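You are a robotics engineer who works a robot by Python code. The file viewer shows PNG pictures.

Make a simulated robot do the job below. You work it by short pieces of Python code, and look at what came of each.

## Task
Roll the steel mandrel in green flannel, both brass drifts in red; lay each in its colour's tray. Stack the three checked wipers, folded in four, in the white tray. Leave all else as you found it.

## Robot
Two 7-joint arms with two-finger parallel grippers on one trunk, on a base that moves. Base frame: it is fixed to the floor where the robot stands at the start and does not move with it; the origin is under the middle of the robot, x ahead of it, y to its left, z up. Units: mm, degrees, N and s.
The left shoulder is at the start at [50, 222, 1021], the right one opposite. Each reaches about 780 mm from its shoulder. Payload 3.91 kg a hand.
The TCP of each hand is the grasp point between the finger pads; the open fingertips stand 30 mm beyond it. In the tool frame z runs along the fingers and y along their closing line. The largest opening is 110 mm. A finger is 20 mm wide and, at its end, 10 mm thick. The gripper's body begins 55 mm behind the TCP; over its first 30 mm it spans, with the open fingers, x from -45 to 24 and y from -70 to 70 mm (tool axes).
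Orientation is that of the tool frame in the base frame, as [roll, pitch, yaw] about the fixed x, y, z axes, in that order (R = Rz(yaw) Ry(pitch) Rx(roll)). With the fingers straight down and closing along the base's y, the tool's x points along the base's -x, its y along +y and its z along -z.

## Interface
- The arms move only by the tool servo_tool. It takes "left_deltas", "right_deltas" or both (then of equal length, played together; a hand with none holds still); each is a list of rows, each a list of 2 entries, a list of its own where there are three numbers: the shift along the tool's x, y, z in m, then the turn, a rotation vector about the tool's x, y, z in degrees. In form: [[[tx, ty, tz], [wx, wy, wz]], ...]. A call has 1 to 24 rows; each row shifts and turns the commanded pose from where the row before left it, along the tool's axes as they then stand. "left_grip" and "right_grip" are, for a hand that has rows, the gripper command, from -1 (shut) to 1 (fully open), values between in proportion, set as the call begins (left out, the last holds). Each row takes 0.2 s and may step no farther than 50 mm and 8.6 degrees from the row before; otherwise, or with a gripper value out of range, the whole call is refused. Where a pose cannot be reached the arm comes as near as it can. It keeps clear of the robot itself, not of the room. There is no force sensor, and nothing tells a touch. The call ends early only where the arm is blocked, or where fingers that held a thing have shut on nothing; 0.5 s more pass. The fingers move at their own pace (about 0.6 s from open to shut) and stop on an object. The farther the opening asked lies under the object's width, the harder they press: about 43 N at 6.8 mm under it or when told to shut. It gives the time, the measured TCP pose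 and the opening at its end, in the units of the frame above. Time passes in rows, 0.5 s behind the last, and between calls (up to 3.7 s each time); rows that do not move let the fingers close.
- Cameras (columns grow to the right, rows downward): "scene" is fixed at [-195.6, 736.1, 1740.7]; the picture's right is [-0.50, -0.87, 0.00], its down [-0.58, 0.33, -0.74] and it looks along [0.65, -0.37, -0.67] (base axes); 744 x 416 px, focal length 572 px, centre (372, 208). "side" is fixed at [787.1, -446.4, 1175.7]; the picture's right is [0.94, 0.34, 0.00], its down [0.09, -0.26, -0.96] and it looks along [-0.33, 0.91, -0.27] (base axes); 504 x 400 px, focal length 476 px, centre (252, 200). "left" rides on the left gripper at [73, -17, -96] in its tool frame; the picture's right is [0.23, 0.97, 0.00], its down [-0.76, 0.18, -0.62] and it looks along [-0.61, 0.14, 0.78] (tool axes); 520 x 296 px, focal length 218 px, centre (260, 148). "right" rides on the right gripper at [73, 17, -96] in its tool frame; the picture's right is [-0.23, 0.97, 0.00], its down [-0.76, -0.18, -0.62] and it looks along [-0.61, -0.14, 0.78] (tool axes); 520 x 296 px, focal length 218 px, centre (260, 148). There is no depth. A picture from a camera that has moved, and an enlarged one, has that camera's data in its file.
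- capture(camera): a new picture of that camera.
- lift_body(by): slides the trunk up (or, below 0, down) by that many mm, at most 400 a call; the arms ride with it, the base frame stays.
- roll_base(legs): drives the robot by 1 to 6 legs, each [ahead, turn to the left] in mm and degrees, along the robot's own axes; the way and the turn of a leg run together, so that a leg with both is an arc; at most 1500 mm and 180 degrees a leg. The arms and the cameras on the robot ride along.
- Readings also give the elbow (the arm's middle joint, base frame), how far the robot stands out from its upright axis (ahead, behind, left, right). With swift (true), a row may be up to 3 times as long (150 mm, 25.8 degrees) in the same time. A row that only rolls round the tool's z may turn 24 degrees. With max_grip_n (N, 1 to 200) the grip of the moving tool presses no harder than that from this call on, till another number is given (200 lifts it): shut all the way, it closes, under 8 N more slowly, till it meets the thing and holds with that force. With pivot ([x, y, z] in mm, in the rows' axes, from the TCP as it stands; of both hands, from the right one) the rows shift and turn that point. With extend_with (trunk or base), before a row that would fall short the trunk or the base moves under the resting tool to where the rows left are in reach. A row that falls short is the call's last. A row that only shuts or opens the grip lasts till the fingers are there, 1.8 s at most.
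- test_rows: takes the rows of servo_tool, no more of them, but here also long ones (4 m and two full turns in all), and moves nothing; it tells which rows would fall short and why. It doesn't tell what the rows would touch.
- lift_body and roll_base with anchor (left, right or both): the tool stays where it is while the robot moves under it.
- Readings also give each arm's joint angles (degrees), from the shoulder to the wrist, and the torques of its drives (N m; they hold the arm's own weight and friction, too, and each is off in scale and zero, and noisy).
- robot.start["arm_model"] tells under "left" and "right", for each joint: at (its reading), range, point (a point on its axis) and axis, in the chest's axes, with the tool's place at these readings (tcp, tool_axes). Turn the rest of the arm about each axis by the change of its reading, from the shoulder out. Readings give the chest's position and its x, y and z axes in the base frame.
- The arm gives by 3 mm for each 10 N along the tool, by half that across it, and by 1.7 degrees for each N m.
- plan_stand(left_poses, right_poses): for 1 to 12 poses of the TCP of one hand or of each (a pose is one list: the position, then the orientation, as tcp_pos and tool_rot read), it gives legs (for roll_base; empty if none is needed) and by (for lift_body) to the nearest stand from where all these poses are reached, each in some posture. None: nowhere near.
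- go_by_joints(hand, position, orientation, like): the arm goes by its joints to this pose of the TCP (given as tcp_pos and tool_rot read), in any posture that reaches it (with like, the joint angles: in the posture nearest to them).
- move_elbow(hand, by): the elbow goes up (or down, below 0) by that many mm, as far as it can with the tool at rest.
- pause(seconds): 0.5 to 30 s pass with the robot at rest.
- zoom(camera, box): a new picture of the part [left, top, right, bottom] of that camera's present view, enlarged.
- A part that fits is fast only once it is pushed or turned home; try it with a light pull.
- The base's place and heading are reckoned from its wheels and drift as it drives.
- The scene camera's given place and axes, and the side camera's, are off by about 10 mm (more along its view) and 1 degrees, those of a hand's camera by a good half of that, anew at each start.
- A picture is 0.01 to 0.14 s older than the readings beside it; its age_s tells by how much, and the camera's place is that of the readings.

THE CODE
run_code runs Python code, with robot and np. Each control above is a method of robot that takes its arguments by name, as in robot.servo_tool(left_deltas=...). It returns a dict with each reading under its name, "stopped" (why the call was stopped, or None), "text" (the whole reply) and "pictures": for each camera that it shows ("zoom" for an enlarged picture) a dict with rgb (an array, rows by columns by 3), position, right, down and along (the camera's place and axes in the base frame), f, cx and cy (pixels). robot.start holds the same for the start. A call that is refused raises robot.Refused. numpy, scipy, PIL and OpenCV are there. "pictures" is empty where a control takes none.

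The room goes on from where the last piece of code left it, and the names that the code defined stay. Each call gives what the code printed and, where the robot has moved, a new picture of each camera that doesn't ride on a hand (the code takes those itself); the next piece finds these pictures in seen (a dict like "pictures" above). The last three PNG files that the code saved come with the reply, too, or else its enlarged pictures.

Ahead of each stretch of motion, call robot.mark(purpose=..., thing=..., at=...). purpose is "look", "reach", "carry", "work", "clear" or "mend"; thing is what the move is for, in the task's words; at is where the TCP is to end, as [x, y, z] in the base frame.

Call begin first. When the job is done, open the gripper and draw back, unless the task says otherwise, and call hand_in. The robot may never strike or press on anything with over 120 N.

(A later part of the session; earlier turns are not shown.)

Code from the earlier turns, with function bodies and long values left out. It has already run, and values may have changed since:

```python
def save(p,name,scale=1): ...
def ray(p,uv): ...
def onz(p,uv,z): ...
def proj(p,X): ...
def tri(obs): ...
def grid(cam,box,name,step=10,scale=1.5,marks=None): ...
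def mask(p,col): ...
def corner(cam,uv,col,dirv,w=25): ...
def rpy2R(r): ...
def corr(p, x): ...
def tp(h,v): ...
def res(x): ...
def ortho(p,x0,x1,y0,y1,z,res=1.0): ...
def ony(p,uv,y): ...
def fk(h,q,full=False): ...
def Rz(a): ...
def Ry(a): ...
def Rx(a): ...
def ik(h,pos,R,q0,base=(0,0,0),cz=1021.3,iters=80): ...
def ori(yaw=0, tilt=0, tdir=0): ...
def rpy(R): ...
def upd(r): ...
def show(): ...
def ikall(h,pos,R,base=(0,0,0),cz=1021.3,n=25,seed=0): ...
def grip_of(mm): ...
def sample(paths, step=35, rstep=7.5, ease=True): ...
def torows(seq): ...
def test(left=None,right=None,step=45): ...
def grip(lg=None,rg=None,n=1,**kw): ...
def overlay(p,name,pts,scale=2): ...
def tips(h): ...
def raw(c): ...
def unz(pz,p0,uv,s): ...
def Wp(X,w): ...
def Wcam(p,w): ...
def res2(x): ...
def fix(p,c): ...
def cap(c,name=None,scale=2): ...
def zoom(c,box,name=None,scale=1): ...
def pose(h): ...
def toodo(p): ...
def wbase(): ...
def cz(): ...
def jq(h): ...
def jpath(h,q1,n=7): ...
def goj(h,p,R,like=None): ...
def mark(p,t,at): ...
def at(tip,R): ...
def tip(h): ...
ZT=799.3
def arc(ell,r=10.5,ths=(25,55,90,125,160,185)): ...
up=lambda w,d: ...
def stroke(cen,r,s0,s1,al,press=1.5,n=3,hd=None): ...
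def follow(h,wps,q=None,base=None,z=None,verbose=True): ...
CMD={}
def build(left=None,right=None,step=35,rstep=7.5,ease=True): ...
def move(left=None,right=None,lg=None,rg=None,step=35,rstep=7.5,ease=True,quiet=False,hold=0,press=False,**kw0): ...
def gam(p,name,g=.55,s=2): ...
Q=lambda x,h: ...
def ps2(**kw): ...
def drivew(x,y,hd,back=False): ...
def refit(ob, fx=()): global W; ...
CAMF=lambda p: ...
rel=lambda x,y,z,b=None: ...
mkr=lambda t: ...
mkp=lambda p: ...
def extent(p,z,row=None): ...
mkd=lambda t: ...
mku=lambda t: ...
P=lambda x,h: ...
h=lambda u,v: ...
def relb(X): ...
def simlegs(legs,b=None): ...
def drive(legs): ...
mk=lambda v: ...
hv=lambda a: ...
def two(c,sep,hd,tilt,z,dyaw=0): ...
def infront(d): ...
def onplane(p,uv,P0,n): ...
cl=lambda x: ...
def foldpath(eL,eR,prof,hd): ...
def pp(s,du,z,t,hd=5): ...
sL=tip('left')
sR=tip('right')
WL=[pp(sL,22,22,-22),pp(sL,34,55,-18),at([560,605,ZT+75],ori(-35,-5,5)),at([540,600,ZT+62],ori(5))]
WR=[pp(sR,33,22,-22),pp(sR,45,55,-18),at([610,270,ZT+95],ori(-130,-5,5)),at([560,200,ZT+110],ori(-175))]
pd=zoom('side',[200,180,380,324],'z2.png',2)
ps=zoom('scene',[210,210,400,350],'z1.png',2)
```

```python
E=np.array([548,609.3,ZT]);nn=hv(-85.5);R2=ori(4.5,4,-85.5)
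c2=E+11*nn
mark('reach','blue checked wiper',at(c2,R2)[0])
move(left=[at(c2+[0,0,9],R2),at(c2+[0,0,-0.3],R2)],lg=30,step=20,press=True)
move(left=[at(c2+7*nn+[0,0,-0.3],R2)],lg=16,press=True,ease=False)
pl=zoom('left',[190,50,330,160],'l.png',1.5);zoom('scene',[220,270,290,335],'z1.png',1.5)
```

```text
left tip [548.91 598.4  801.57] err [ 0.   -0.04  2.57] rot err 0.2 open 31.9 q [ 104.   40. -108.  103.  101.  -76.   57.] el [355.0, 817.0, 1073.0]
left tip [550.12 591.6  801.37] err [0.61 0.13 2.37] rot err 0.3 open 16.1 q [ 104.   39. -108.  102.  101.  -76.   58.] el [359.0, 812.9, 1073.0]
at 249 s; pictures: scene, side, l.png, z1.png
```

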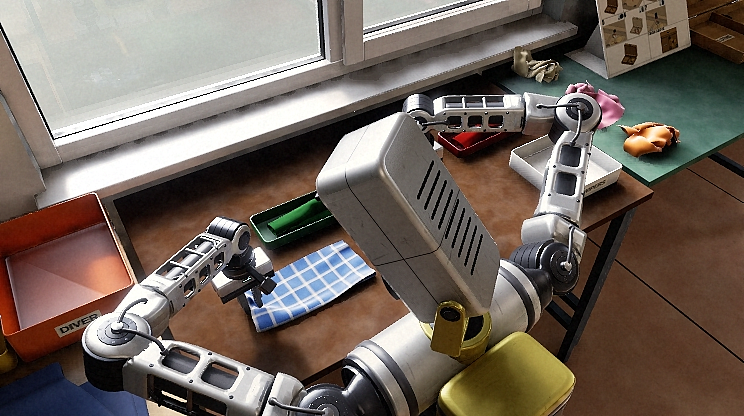

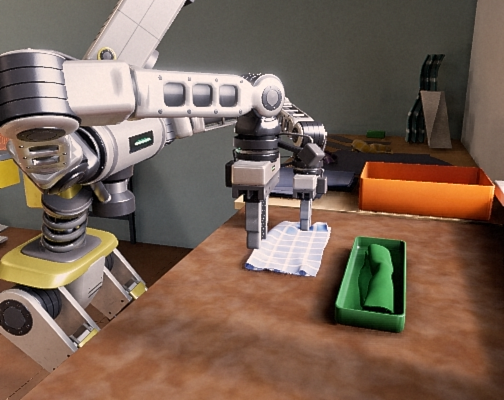

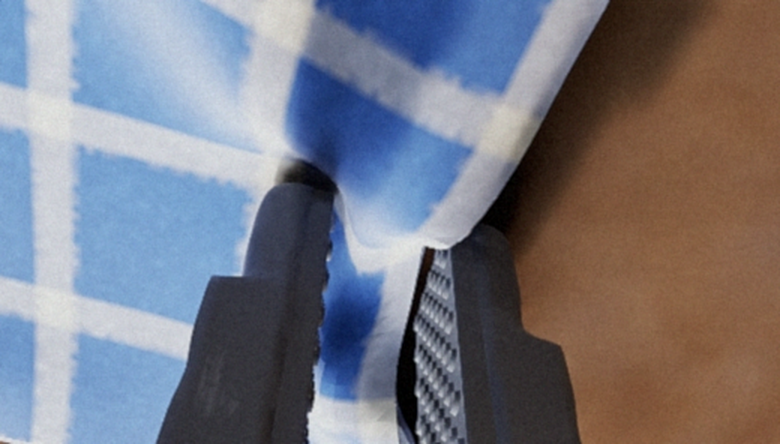

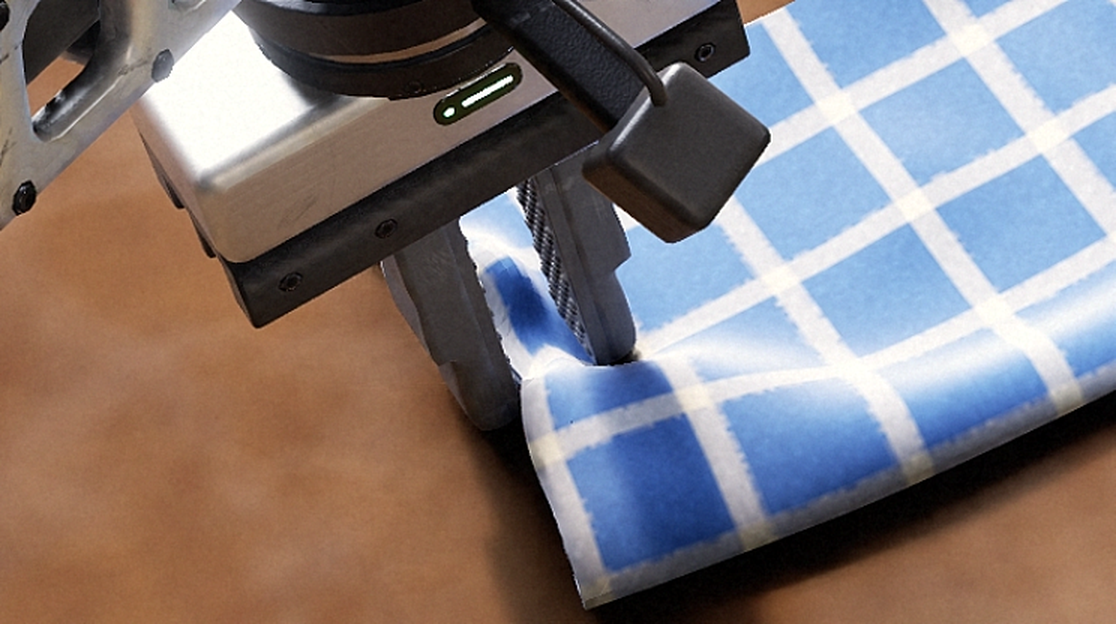

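```python
move(left=[at(c2+13*nn+[0,0,0.3],R2)],lg=0,press=True,ease=False,hold=2,max_grip_n=35)
mark('work','blue checked wiper',at([562,345,ZT+14],R2)[0])
move(left=[at(c2+24*nn+[0,0,45],ori(4.5,4,-85.5))],step=20)
pl=cap('left','l.png');ps=zoom('scene',[210,210,400,350],'z1.png',2);pd=zoom('side',[200,180,380,324],'z2.png',2);gam(pd,'z2.png',1.3,2)
```

```text
left tip [550.35 585.3  802.07] err [ 0.21 -0.09  2.47] rot err 0.5 open 2.6 q [ 104.   38. -108.  102.  100.  -75.   59.] el [361.0, 810.0, 1073.0]
left tip [551.13 574.45 843.87] err [ 0.18 -0.03 -0.43] rot err 0.4 open 2.6 q [ 108.   36. -105.  102.  105.  -80.   60.] el [363.0, 803.0, 1094.0]
at 251 s; pictures: scene, side, l.png, z1.png, z2.png
```

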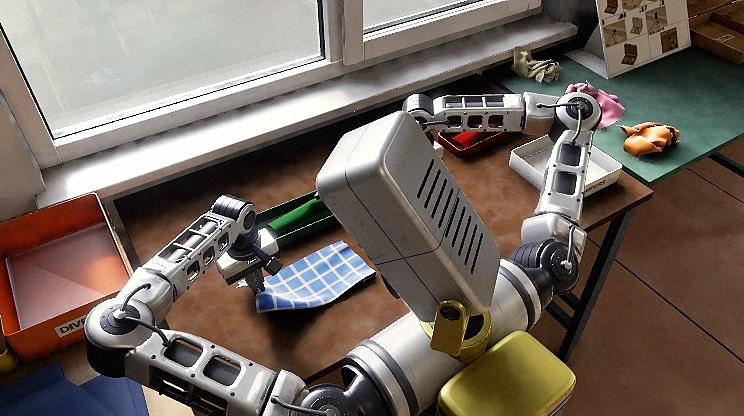

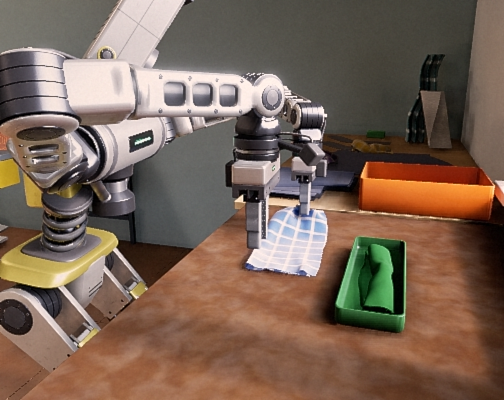

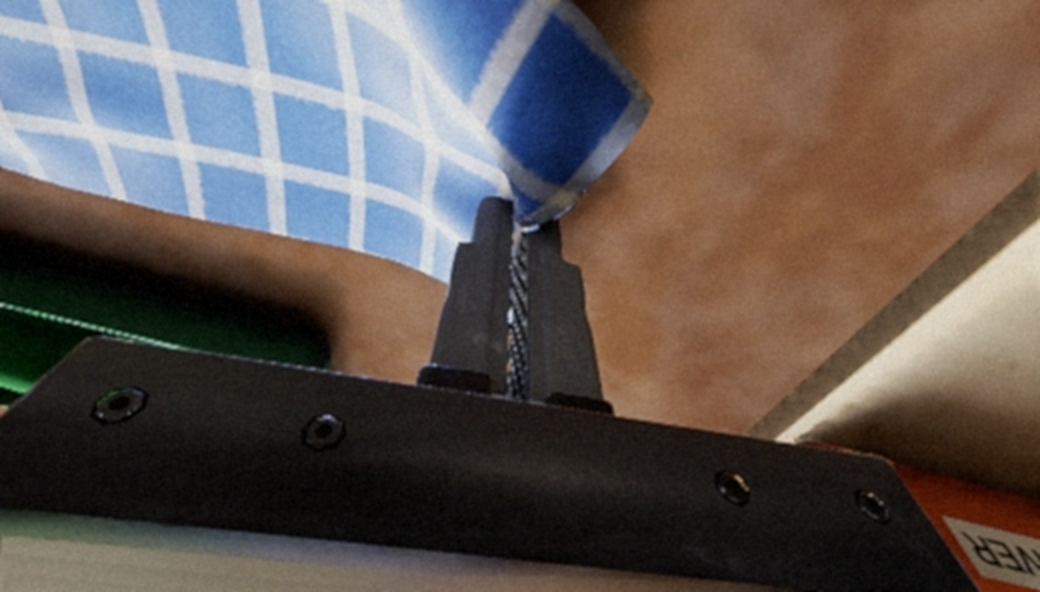

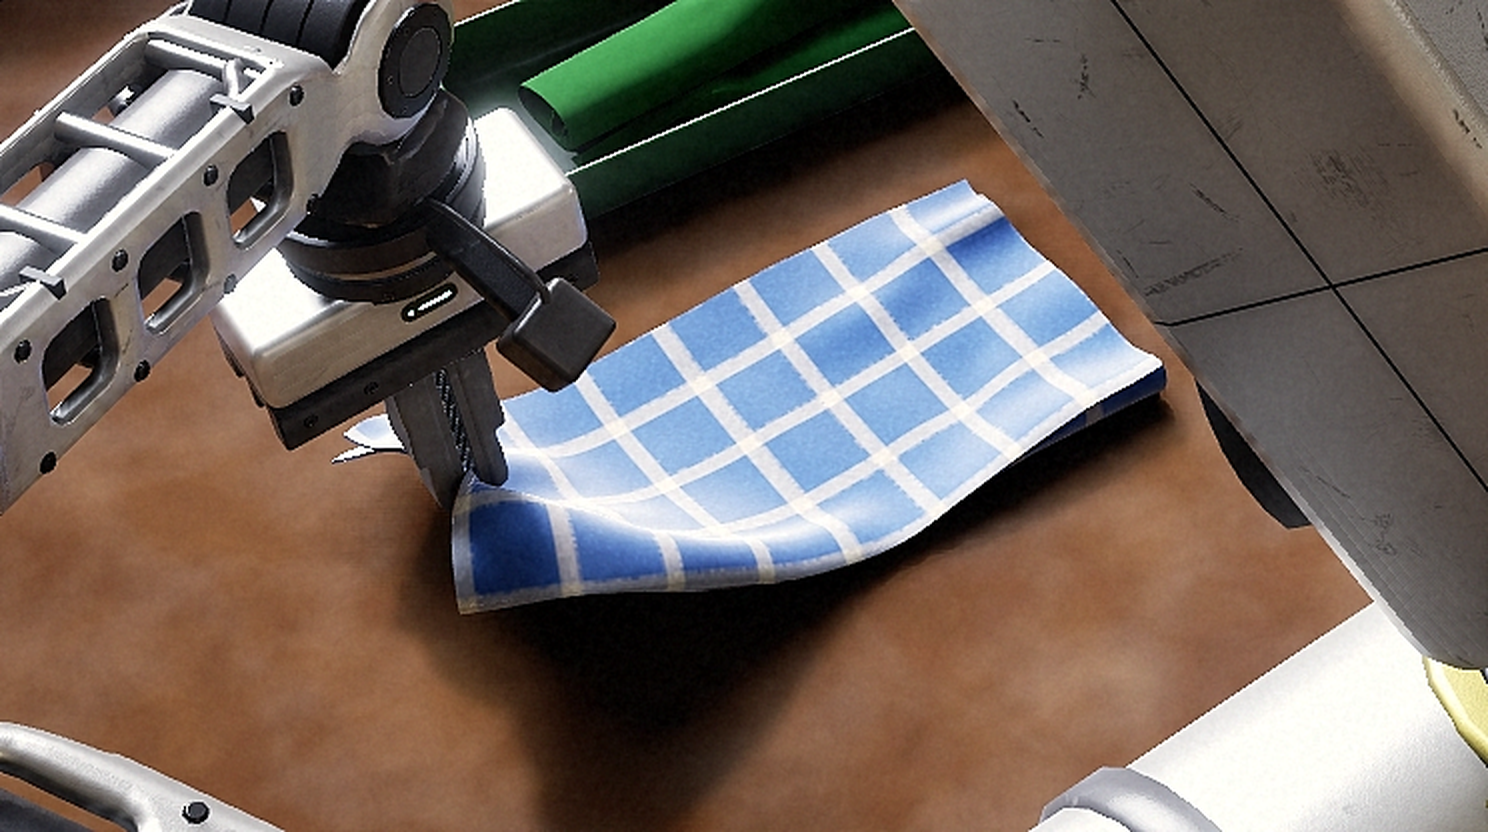

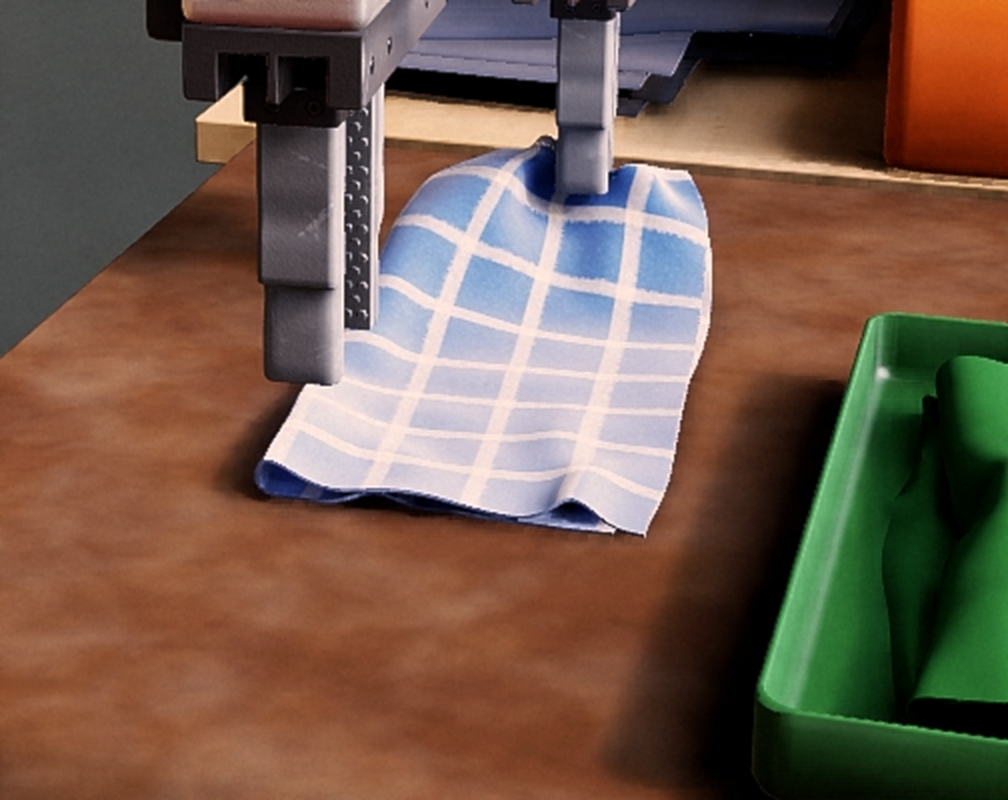

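```python
e1=onz(ps,h(968,181),803);e2=onz(ps,h(1163,392),803);print(e1,e2)
ed=(e1-e2)/np.linalg.norm(e1-e2);hd2=np.degrees(np.arctan2(ed[1],ed[0]));print(hd2)
tgt=e2+ed*73;v2=hv(hd2+90)
s0=tip('left');eT=tgt+26*v2;eT[2]=ZT
def arc2(s0,eT,prof,yaw0,yaw1,tdir):
    W_=[]
    for f,z,t in prof:
        p=s0*(1-f)+eT*f;p[2]=ZT+z;W_.append(at(p,ori(yaw0+(yaw1-yaw0)*f,t,tdir)))
    return W_
prof=[(.15,78,-3),(.36,98,0),(.58,97,3),(.77,76,6),(.91,45,9),(.98,22,10),(1,11,10)]
WL=arc2(s0,eT,prof,4.5,hd2+1,95)
r0=tip('right');WR=[at(r0+np.array([0,-75,0])*min(1,f*1.5),ori(-175)) for f,_,_ in prof]
test(left=WL,right=WR)
move(left=WL,right=WR,step=18)
pl=cap('left','l.png');ps=zoom('scene',[240,200,400,320],'z1.png',2);pd=zoom('side',[200,180,380,324],'z2.png',2);gam(pd,'z2.png',1.3,2)
```

```text
[625.8  342.98 803.  ] [497.17 331.19 803.  ]
5.237208796494145
every row is in reach
left tip [568.23 363.28 811.75] err [ 0.86 -0.39  1.46] rot err 0.3 open 2.6 q [ 103.  -12. -107.   65.  107.  -88.   72.] el [434.0, 566.0, 1080.0]
right tip [560.56 125.05 910.5 ] err [0.17 0.25 0.5 ] rot err 0.1 open 33.7 q [ 136.   65. -125.  108.  -71.   92.   40.] el [343.0, -76.0, 1114.0]
at 255 s; pictures: scene, side, l.png, z1.png, z2.png
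```

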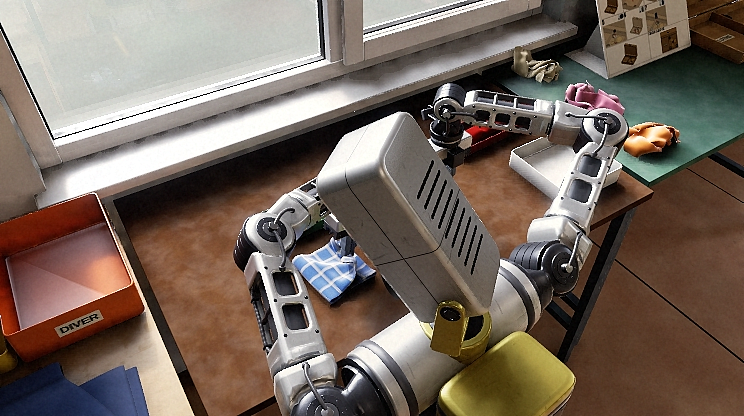

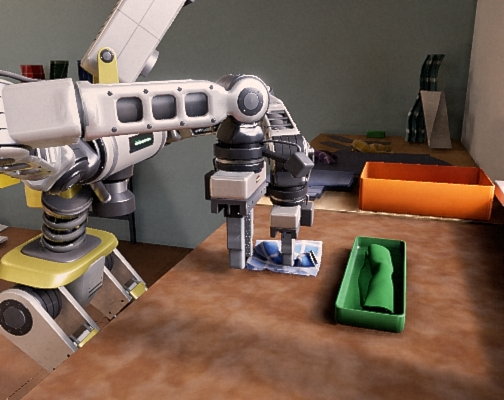

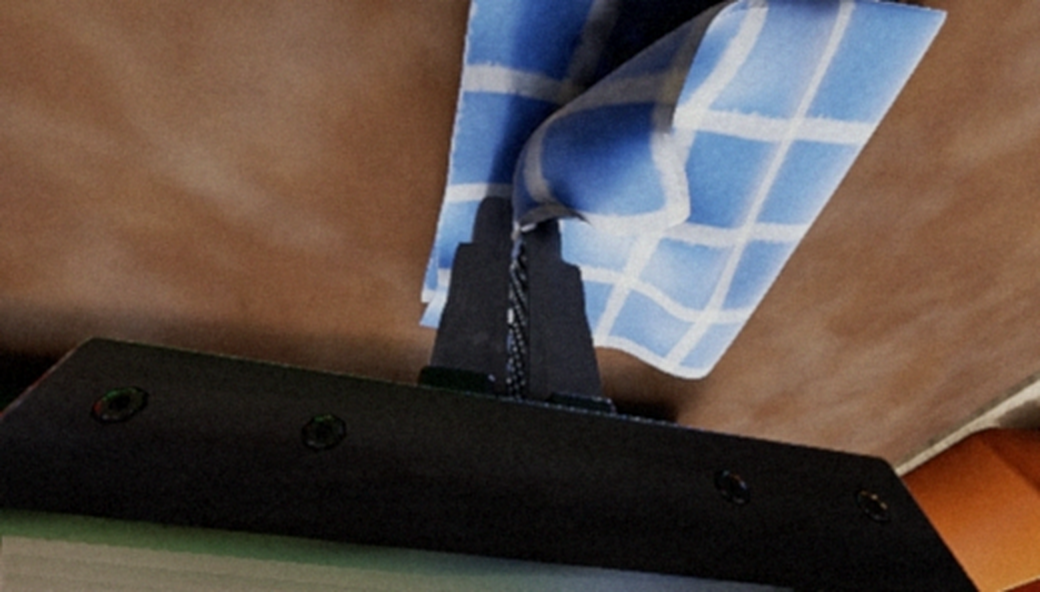

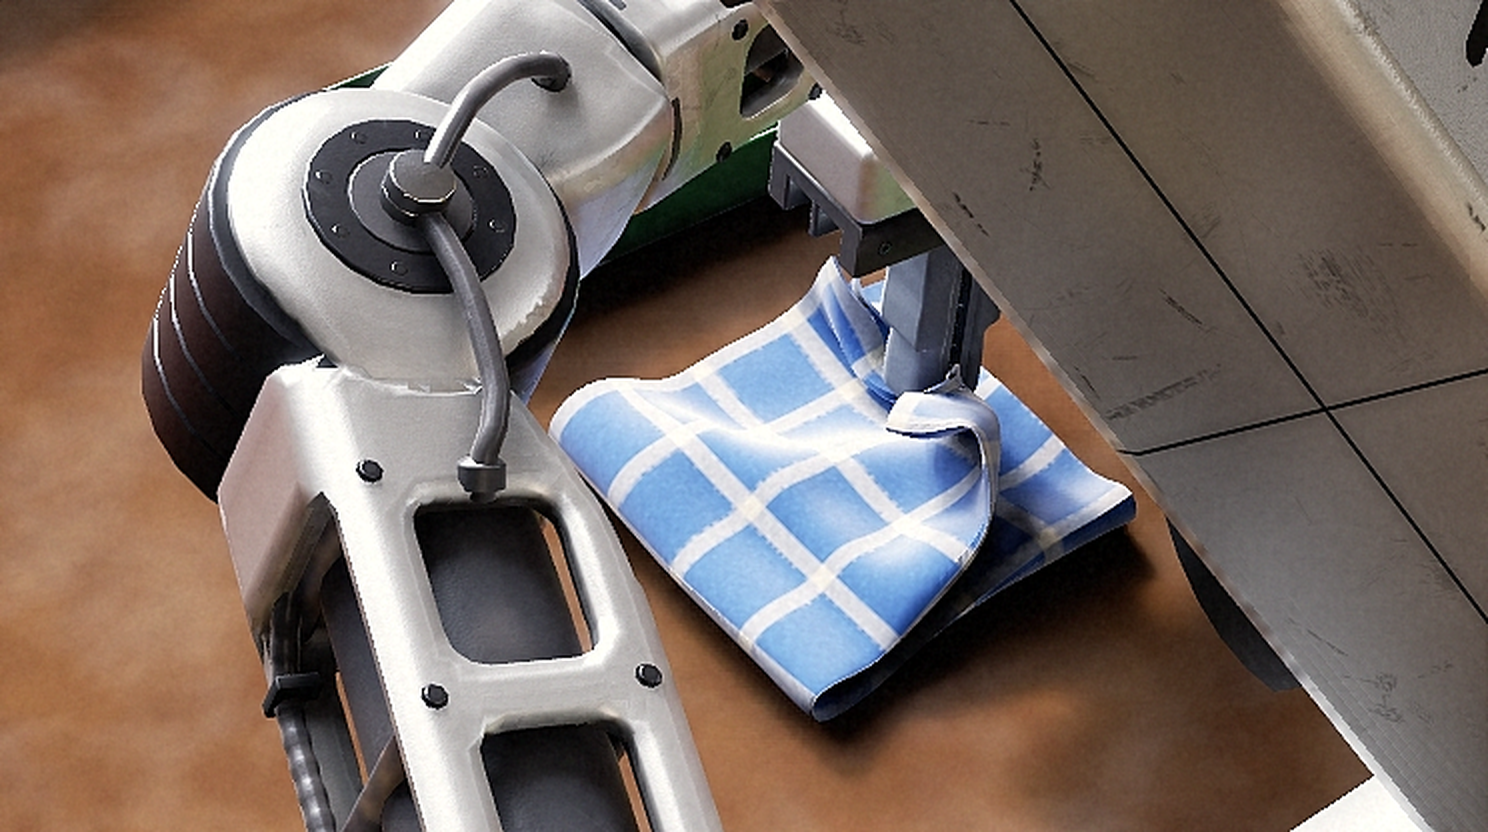

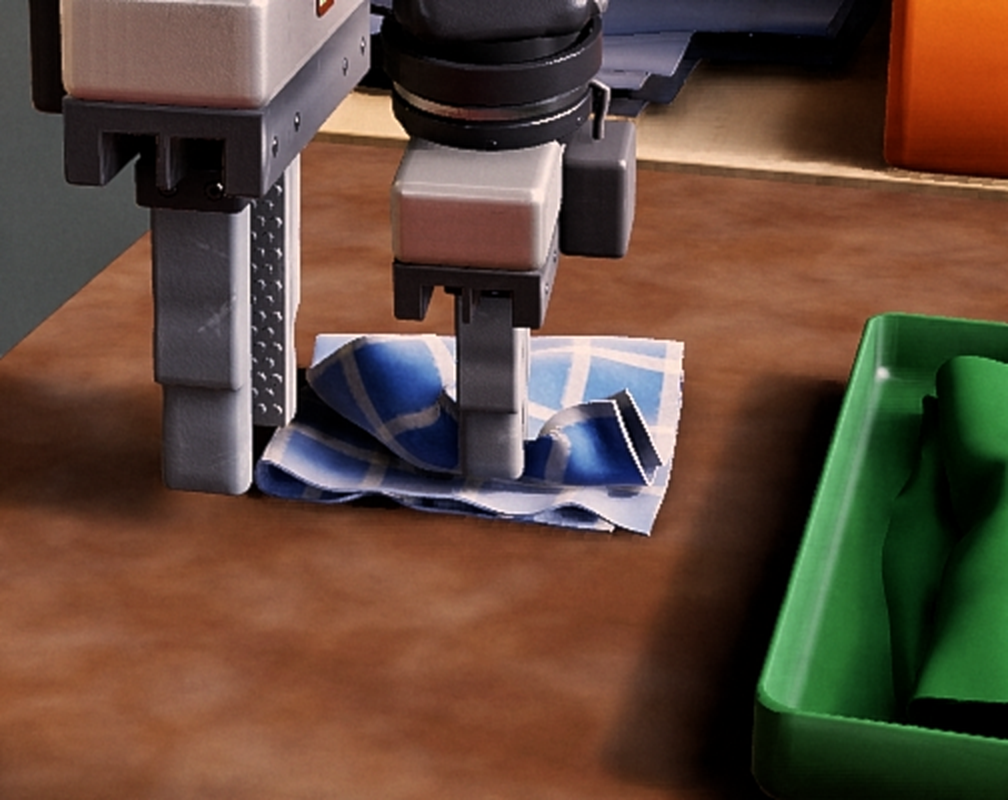

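```python
s1=tip('left');print(onz(ps,h(828,720),801),onz(ps,h(552,430),810))
w2=hv(hd2-90)
def q_(d,z,t): 
    p=s1+d*w2;p[2]=ZT+z;return at(p,ori(hd2+1,t,95))
move(left=[q_(12,13,5)],lg=26,max_grip_n=200,ease=False,hold=1)
pl=cap('left','l.png');ps=zoom('scene',[270,215,390,315],'z1.png',2);pd=zoom('side',[235,215,335,295],'z2.png',2);gam(pd,'z2.png',1.0,2)
```

```text
[478.5  444.98 801.  ] [616.75 471.37 810.  ]
left tip [569.05 351.86 811.32] err [-0.19  0.43 -0.99] rot err 0.3 open 25.7 q [ 103.  -11. -107.   66.  108.  -83.   73.] el [435.0, 574.0, 1082.0]
at 256 s; pictures: scene, side, l.png, z1.png, z2.png
```

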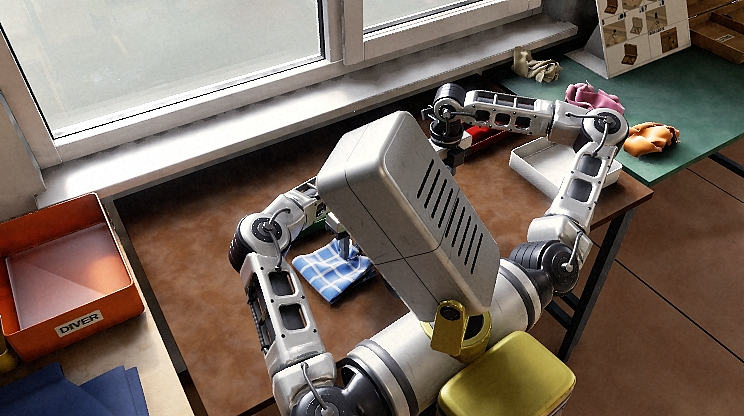

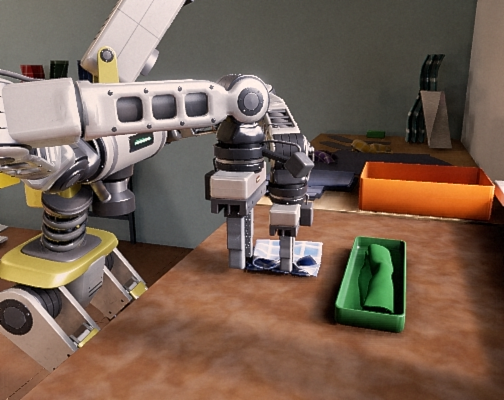

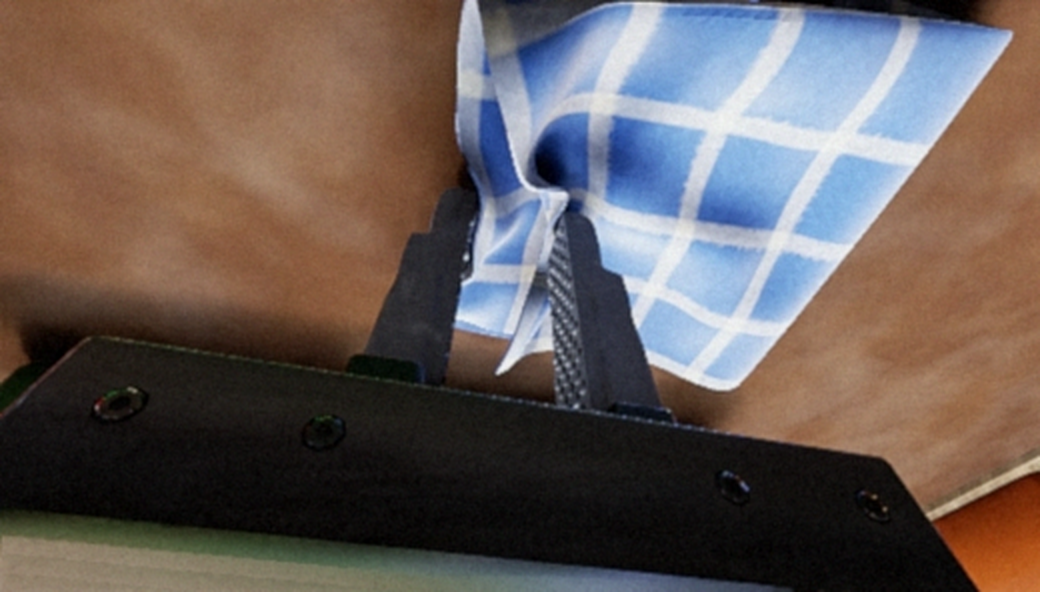

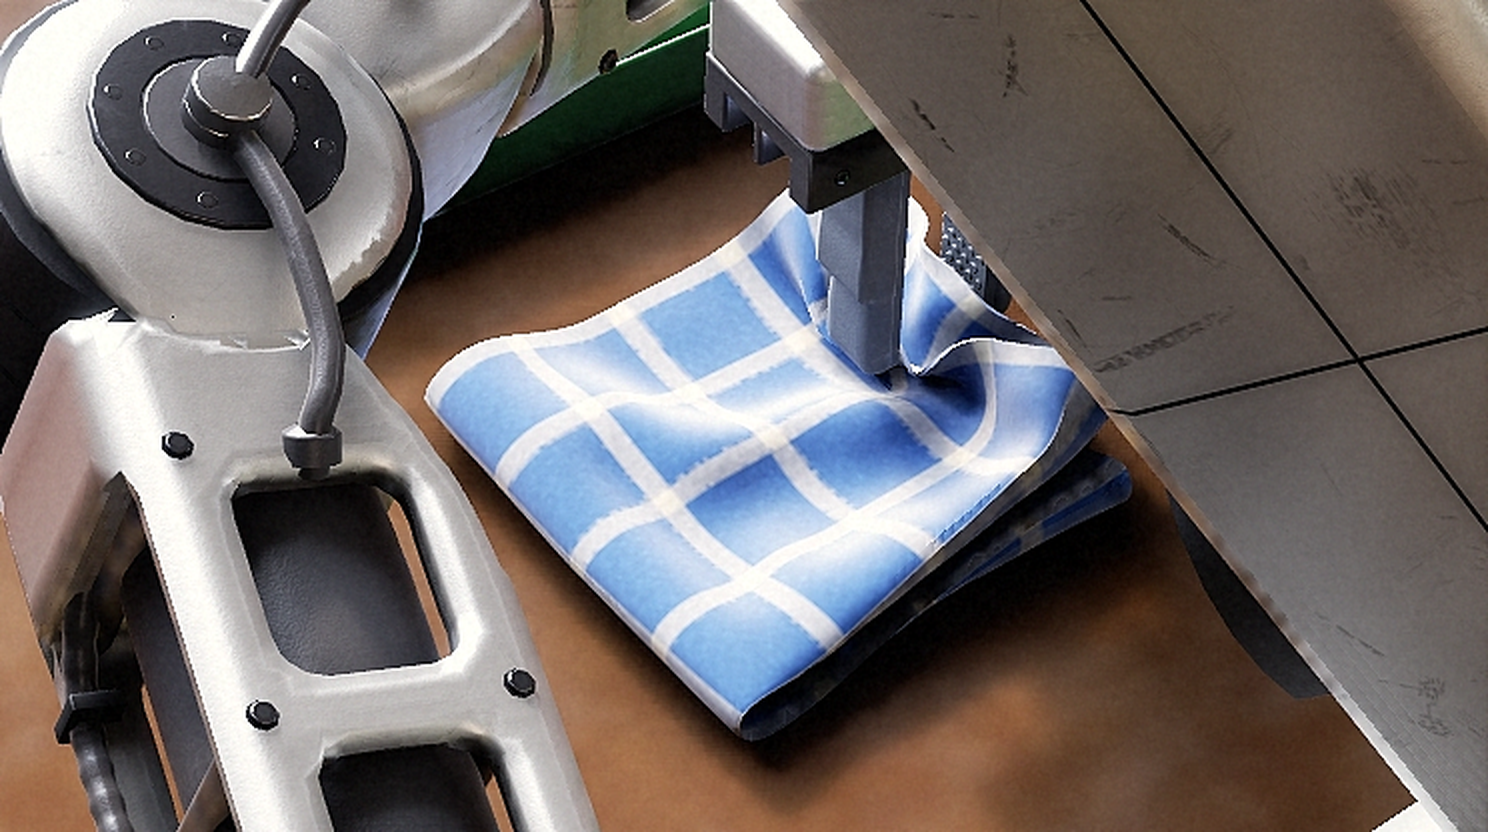

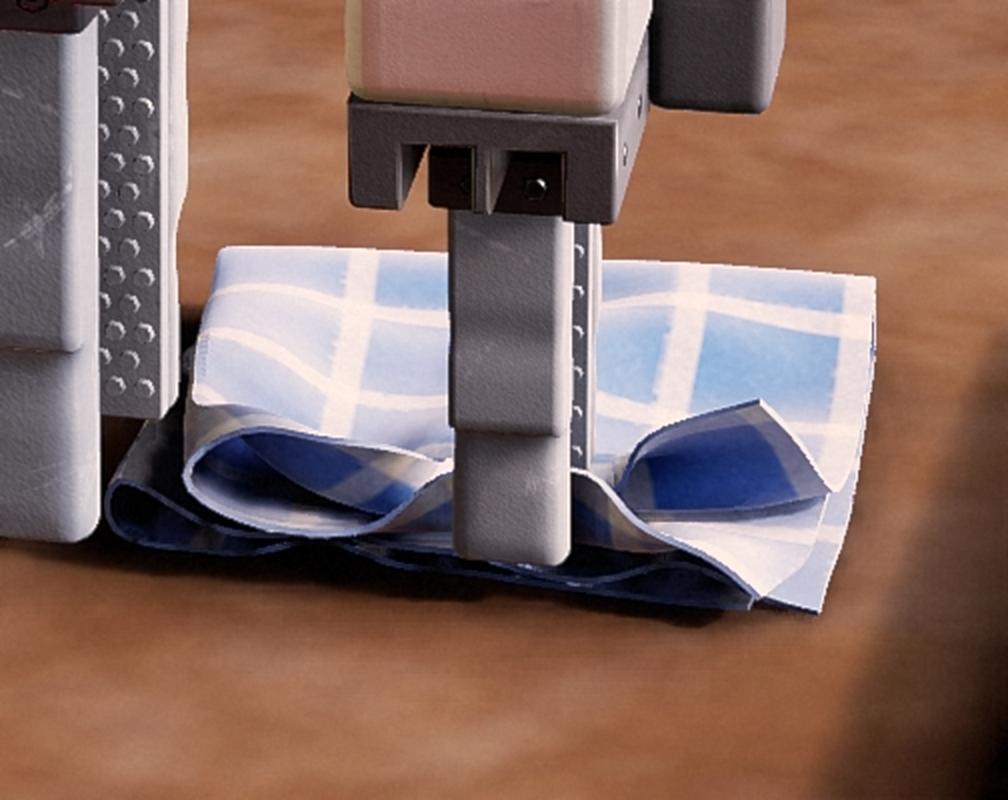

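```python
move(left=[q_(26,9,1),q_(48,8.5,0)],step=12,quiet=True)
mark('clear','blue checked wiper',[480,690,ZT+170])
wl=[q_(52,45,0),at([540,420,ZT+110],ori(0)),at([470,700,ZT+140],ori(-20))]
move(left=wl,step=38)
ps=zoom('scene',[270,215,390,315],'z1.png',2);pd=zoom('side',[235,215,335,295],'z2.png',2);gam(pd,'z2.png',1.0,2)
```

```text
left tip [468.94 700.63 937.9 ] err [-1.22  0.64 -1.4 ] rot err 0.3 open 25.7 q [ 118.   62.  -96.  114.  110. -101.   26.] el [253.0, 880.0, 1095.0]
at 260 s; pictures: scene, side, z1.png, z2.png
```

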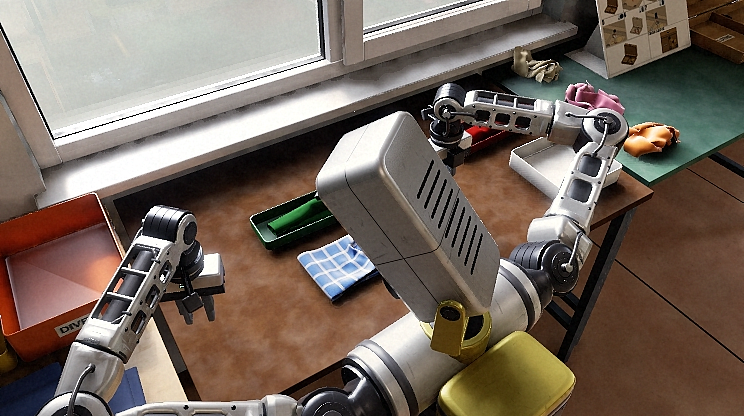

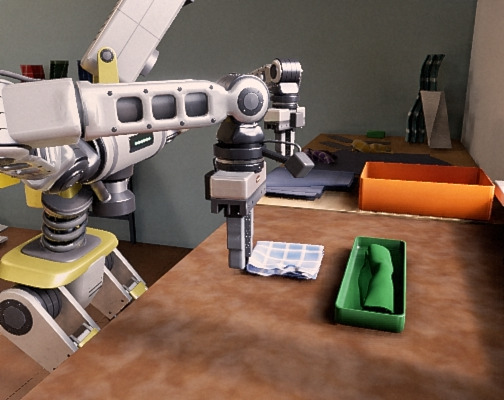

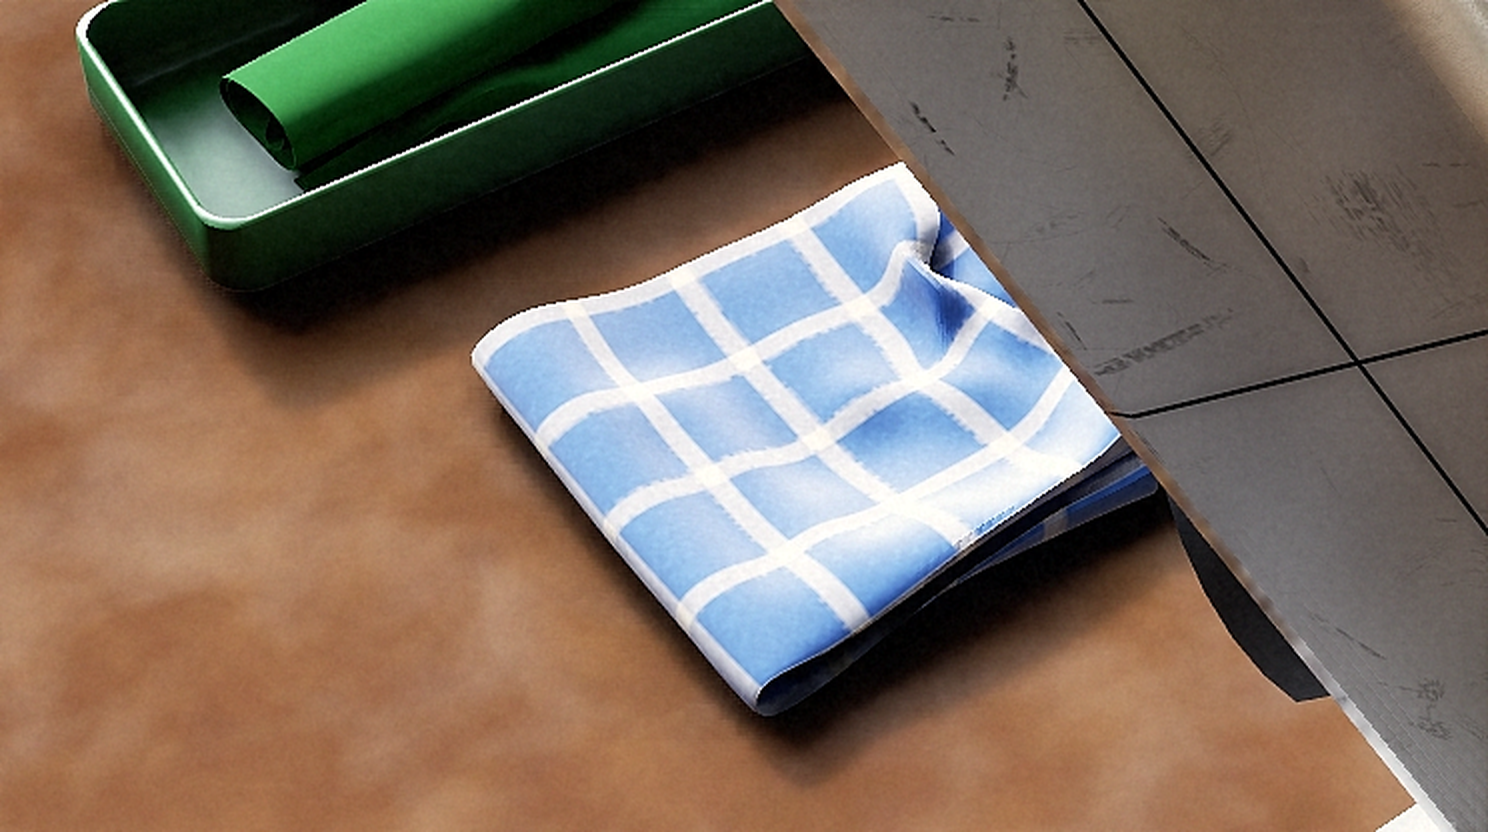

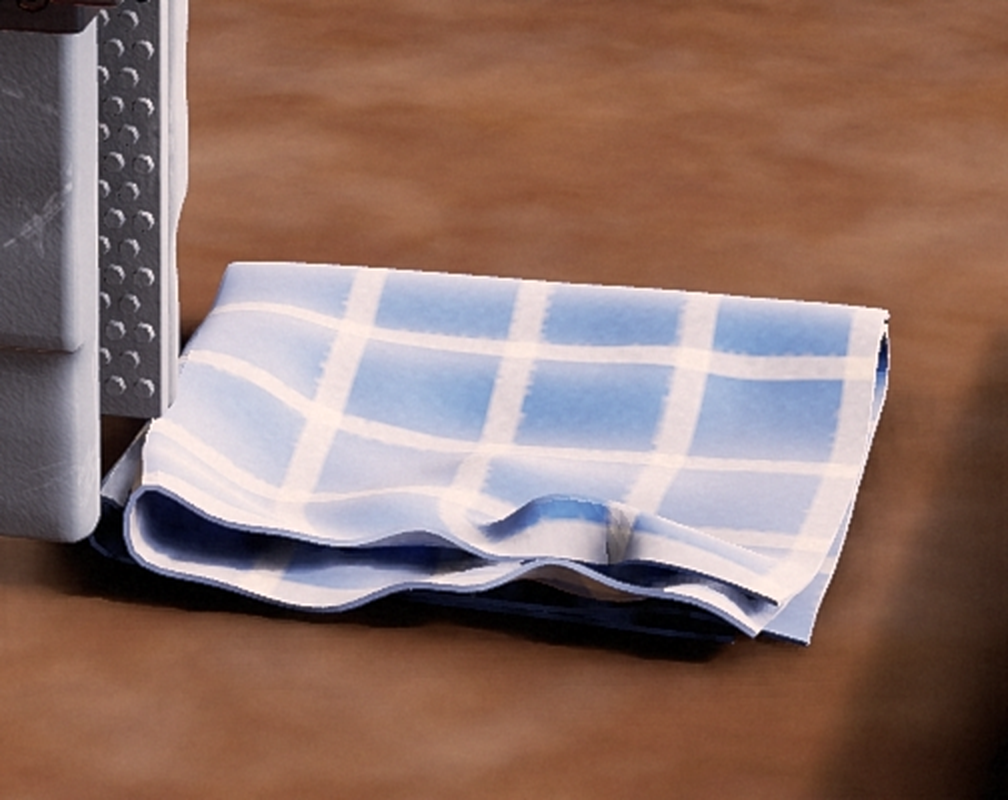

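```python
print('spine near',tri([(ps,h(757,690)),(pd,h(230,264))]),'far',tri([(ps,h(474,352)),(pd,h(888,312))]))
print(onz(ps,h(765,716),801))
print('top far corner',tri([(ps,h(905,163)),(pd,h(778,603))]), 'lower corners',onz(pd,h(810,643),802),onz(pd,h(735,643),800.5),onz(pd,h(755,637),806),onz(pd,h(88,545),803))
pr=cap('right','r.png')
ortho(ps,450,660,300,500,808,0.3).save('o1.png')
```

```text
spine near (array([482.64, 443.07, 814.29]), [0.4, 0.4]) far (array([619.35, 457.42, 815.5 ]), [0.4, 0.4])
[484.49 440.96 801.  ]
top far corner (array([627.45, 324.28, 810.68]), [0.4, 0.4]) lower corners [632.51 327.53 802.  ] [619.12 326.17 800.5 ] [624.44 318.35 806.  ] [495.9  322.17 803.  ]
at 260 s; pictures: r.png, o1.png
```

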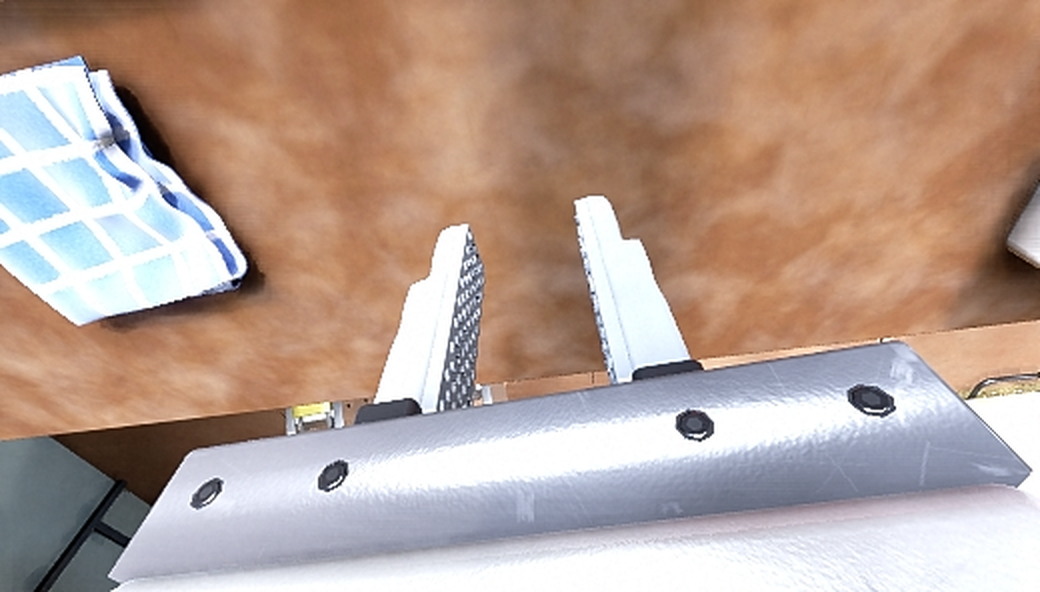

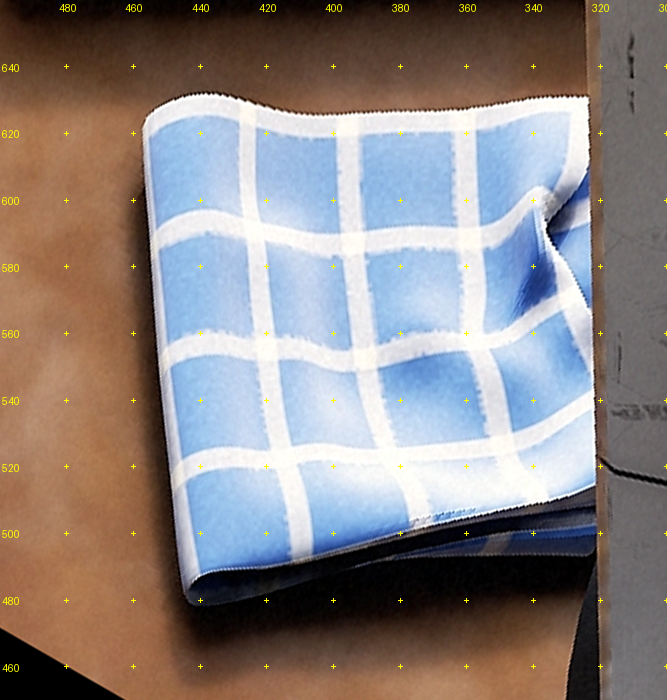

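```python
show(); print(CMD.keys())
Sm=np.array([553,452.5,ZT]);n3=hv(-84.3);R3=ori(-174.3,6,-84.3);c3=Sm+12*n3
wt=np.array([560,-268,ZT])
q=follow('right',[at(c3+[0,-30,55],R3),at(c3,R3),at(c3+[0,-40,170],ori(-174.3,15,-84.3)),at([560,0,ZT+200],ori(-176,25,-88)),at(wt+[0,-40,175],ori(-178,25,-88)),at(wt+[0,55,15],ori(-178,10,-88))])
ps=cap('scene');ortho(ps,430,700,-400,-130,847,0.3).save('o1.png')
```

```text
left [463.  690.6 967.9] [179.9   0.3 160.3] open 25.7 q [ 118.    61.5  -96.3  113.7  109.5 -101.1   26.2] el [253.0, 880.0, 1095.0]
right [558.1 115.4 940.4] [-179.9    0.     5.4] open 33.7 q [ 135.8   65.1 -124.9  108.3  -70.7   91.8   40. ] el [343.0, -76.0, 1114.0]
base [127.3, 384.4, 7.5] chest [124.7, 384.4, 1021.7] t 260.3 stopped None
dict_keys([])
   [554. 414. 884.] [ 120.   12. -118.   93.  -62.   75.   71.] 0.1 [ 469.  172. 1163.]
   [554. 444. 829.] [ 113.    5. -120.   89.  -65.   71.   74.] 0.2 [ 482.  207. 1131.]
   [553. 408. 998.] [ 132.    7. -115.   82.  -53.   95.   64.] 0.0 [ 435.  194. 1213.]
   [ 560.   13. 1026.] [ 152.   63. -134.  101.  -86.  112.   27.] 0.2 [ 320.  -64. 1146.]
   [ 560. -295. 1001.] [ 145.   73. -136.   48. -107.   94.  -29.] 0.0 [ 310.  -88. 1096.]
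   [ 560. -208.  844.] [ 135.   86. -138.   70.  -96.   87.  -11.] 0.0 [ 278. -107. 1036.]
at 260 s; pictures: o1.png
```

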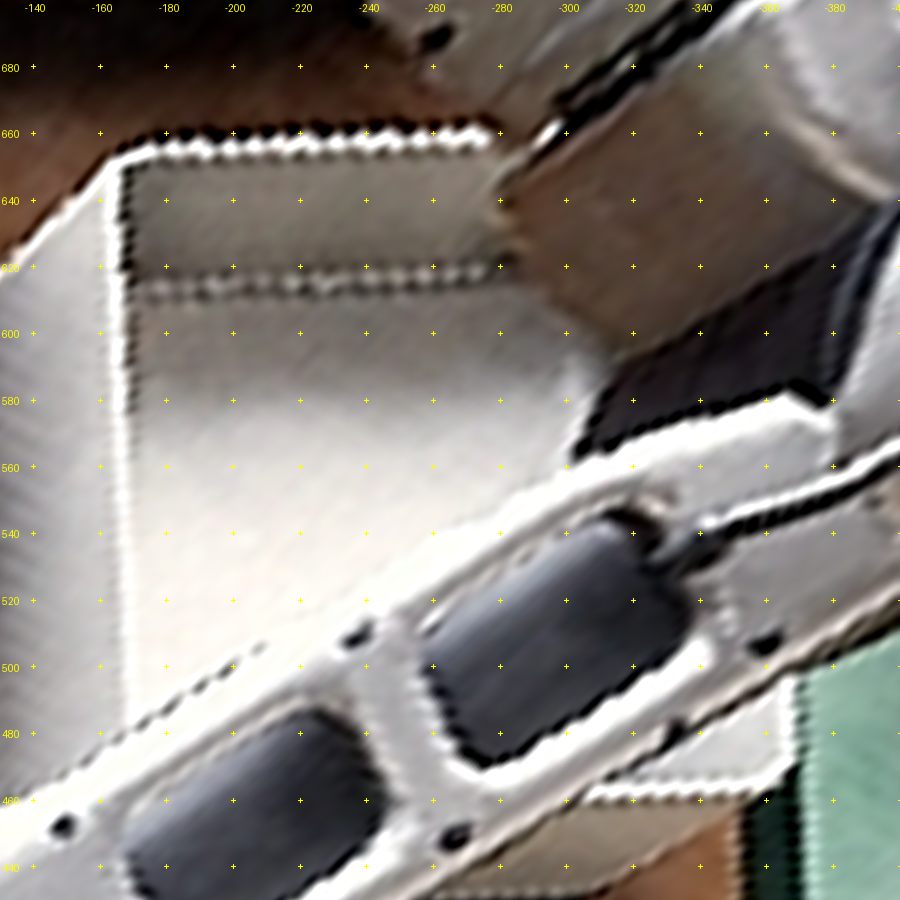

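```python
mark('reach','blue checked wiper',at(c3,R3)[0])
move(right=[at(c3+[0,-50,70],R3),at(c3+[0,-2,32],R3)],step=35,quiet=True)
pr=cap('right','r.png')
ortho(zoom('right',[130,0,330,190]),470,640,400,500,807,0.2).save('o2.png')
ps=zoom('scene',[490,105,640,215],'z1.png',1.5);ortho(ps,430,700,-400,-130,847,0.3).save('o1.png')
```

```text
at 263 s; pictures: scene, side, o2.png, z1.png, o1.png
```

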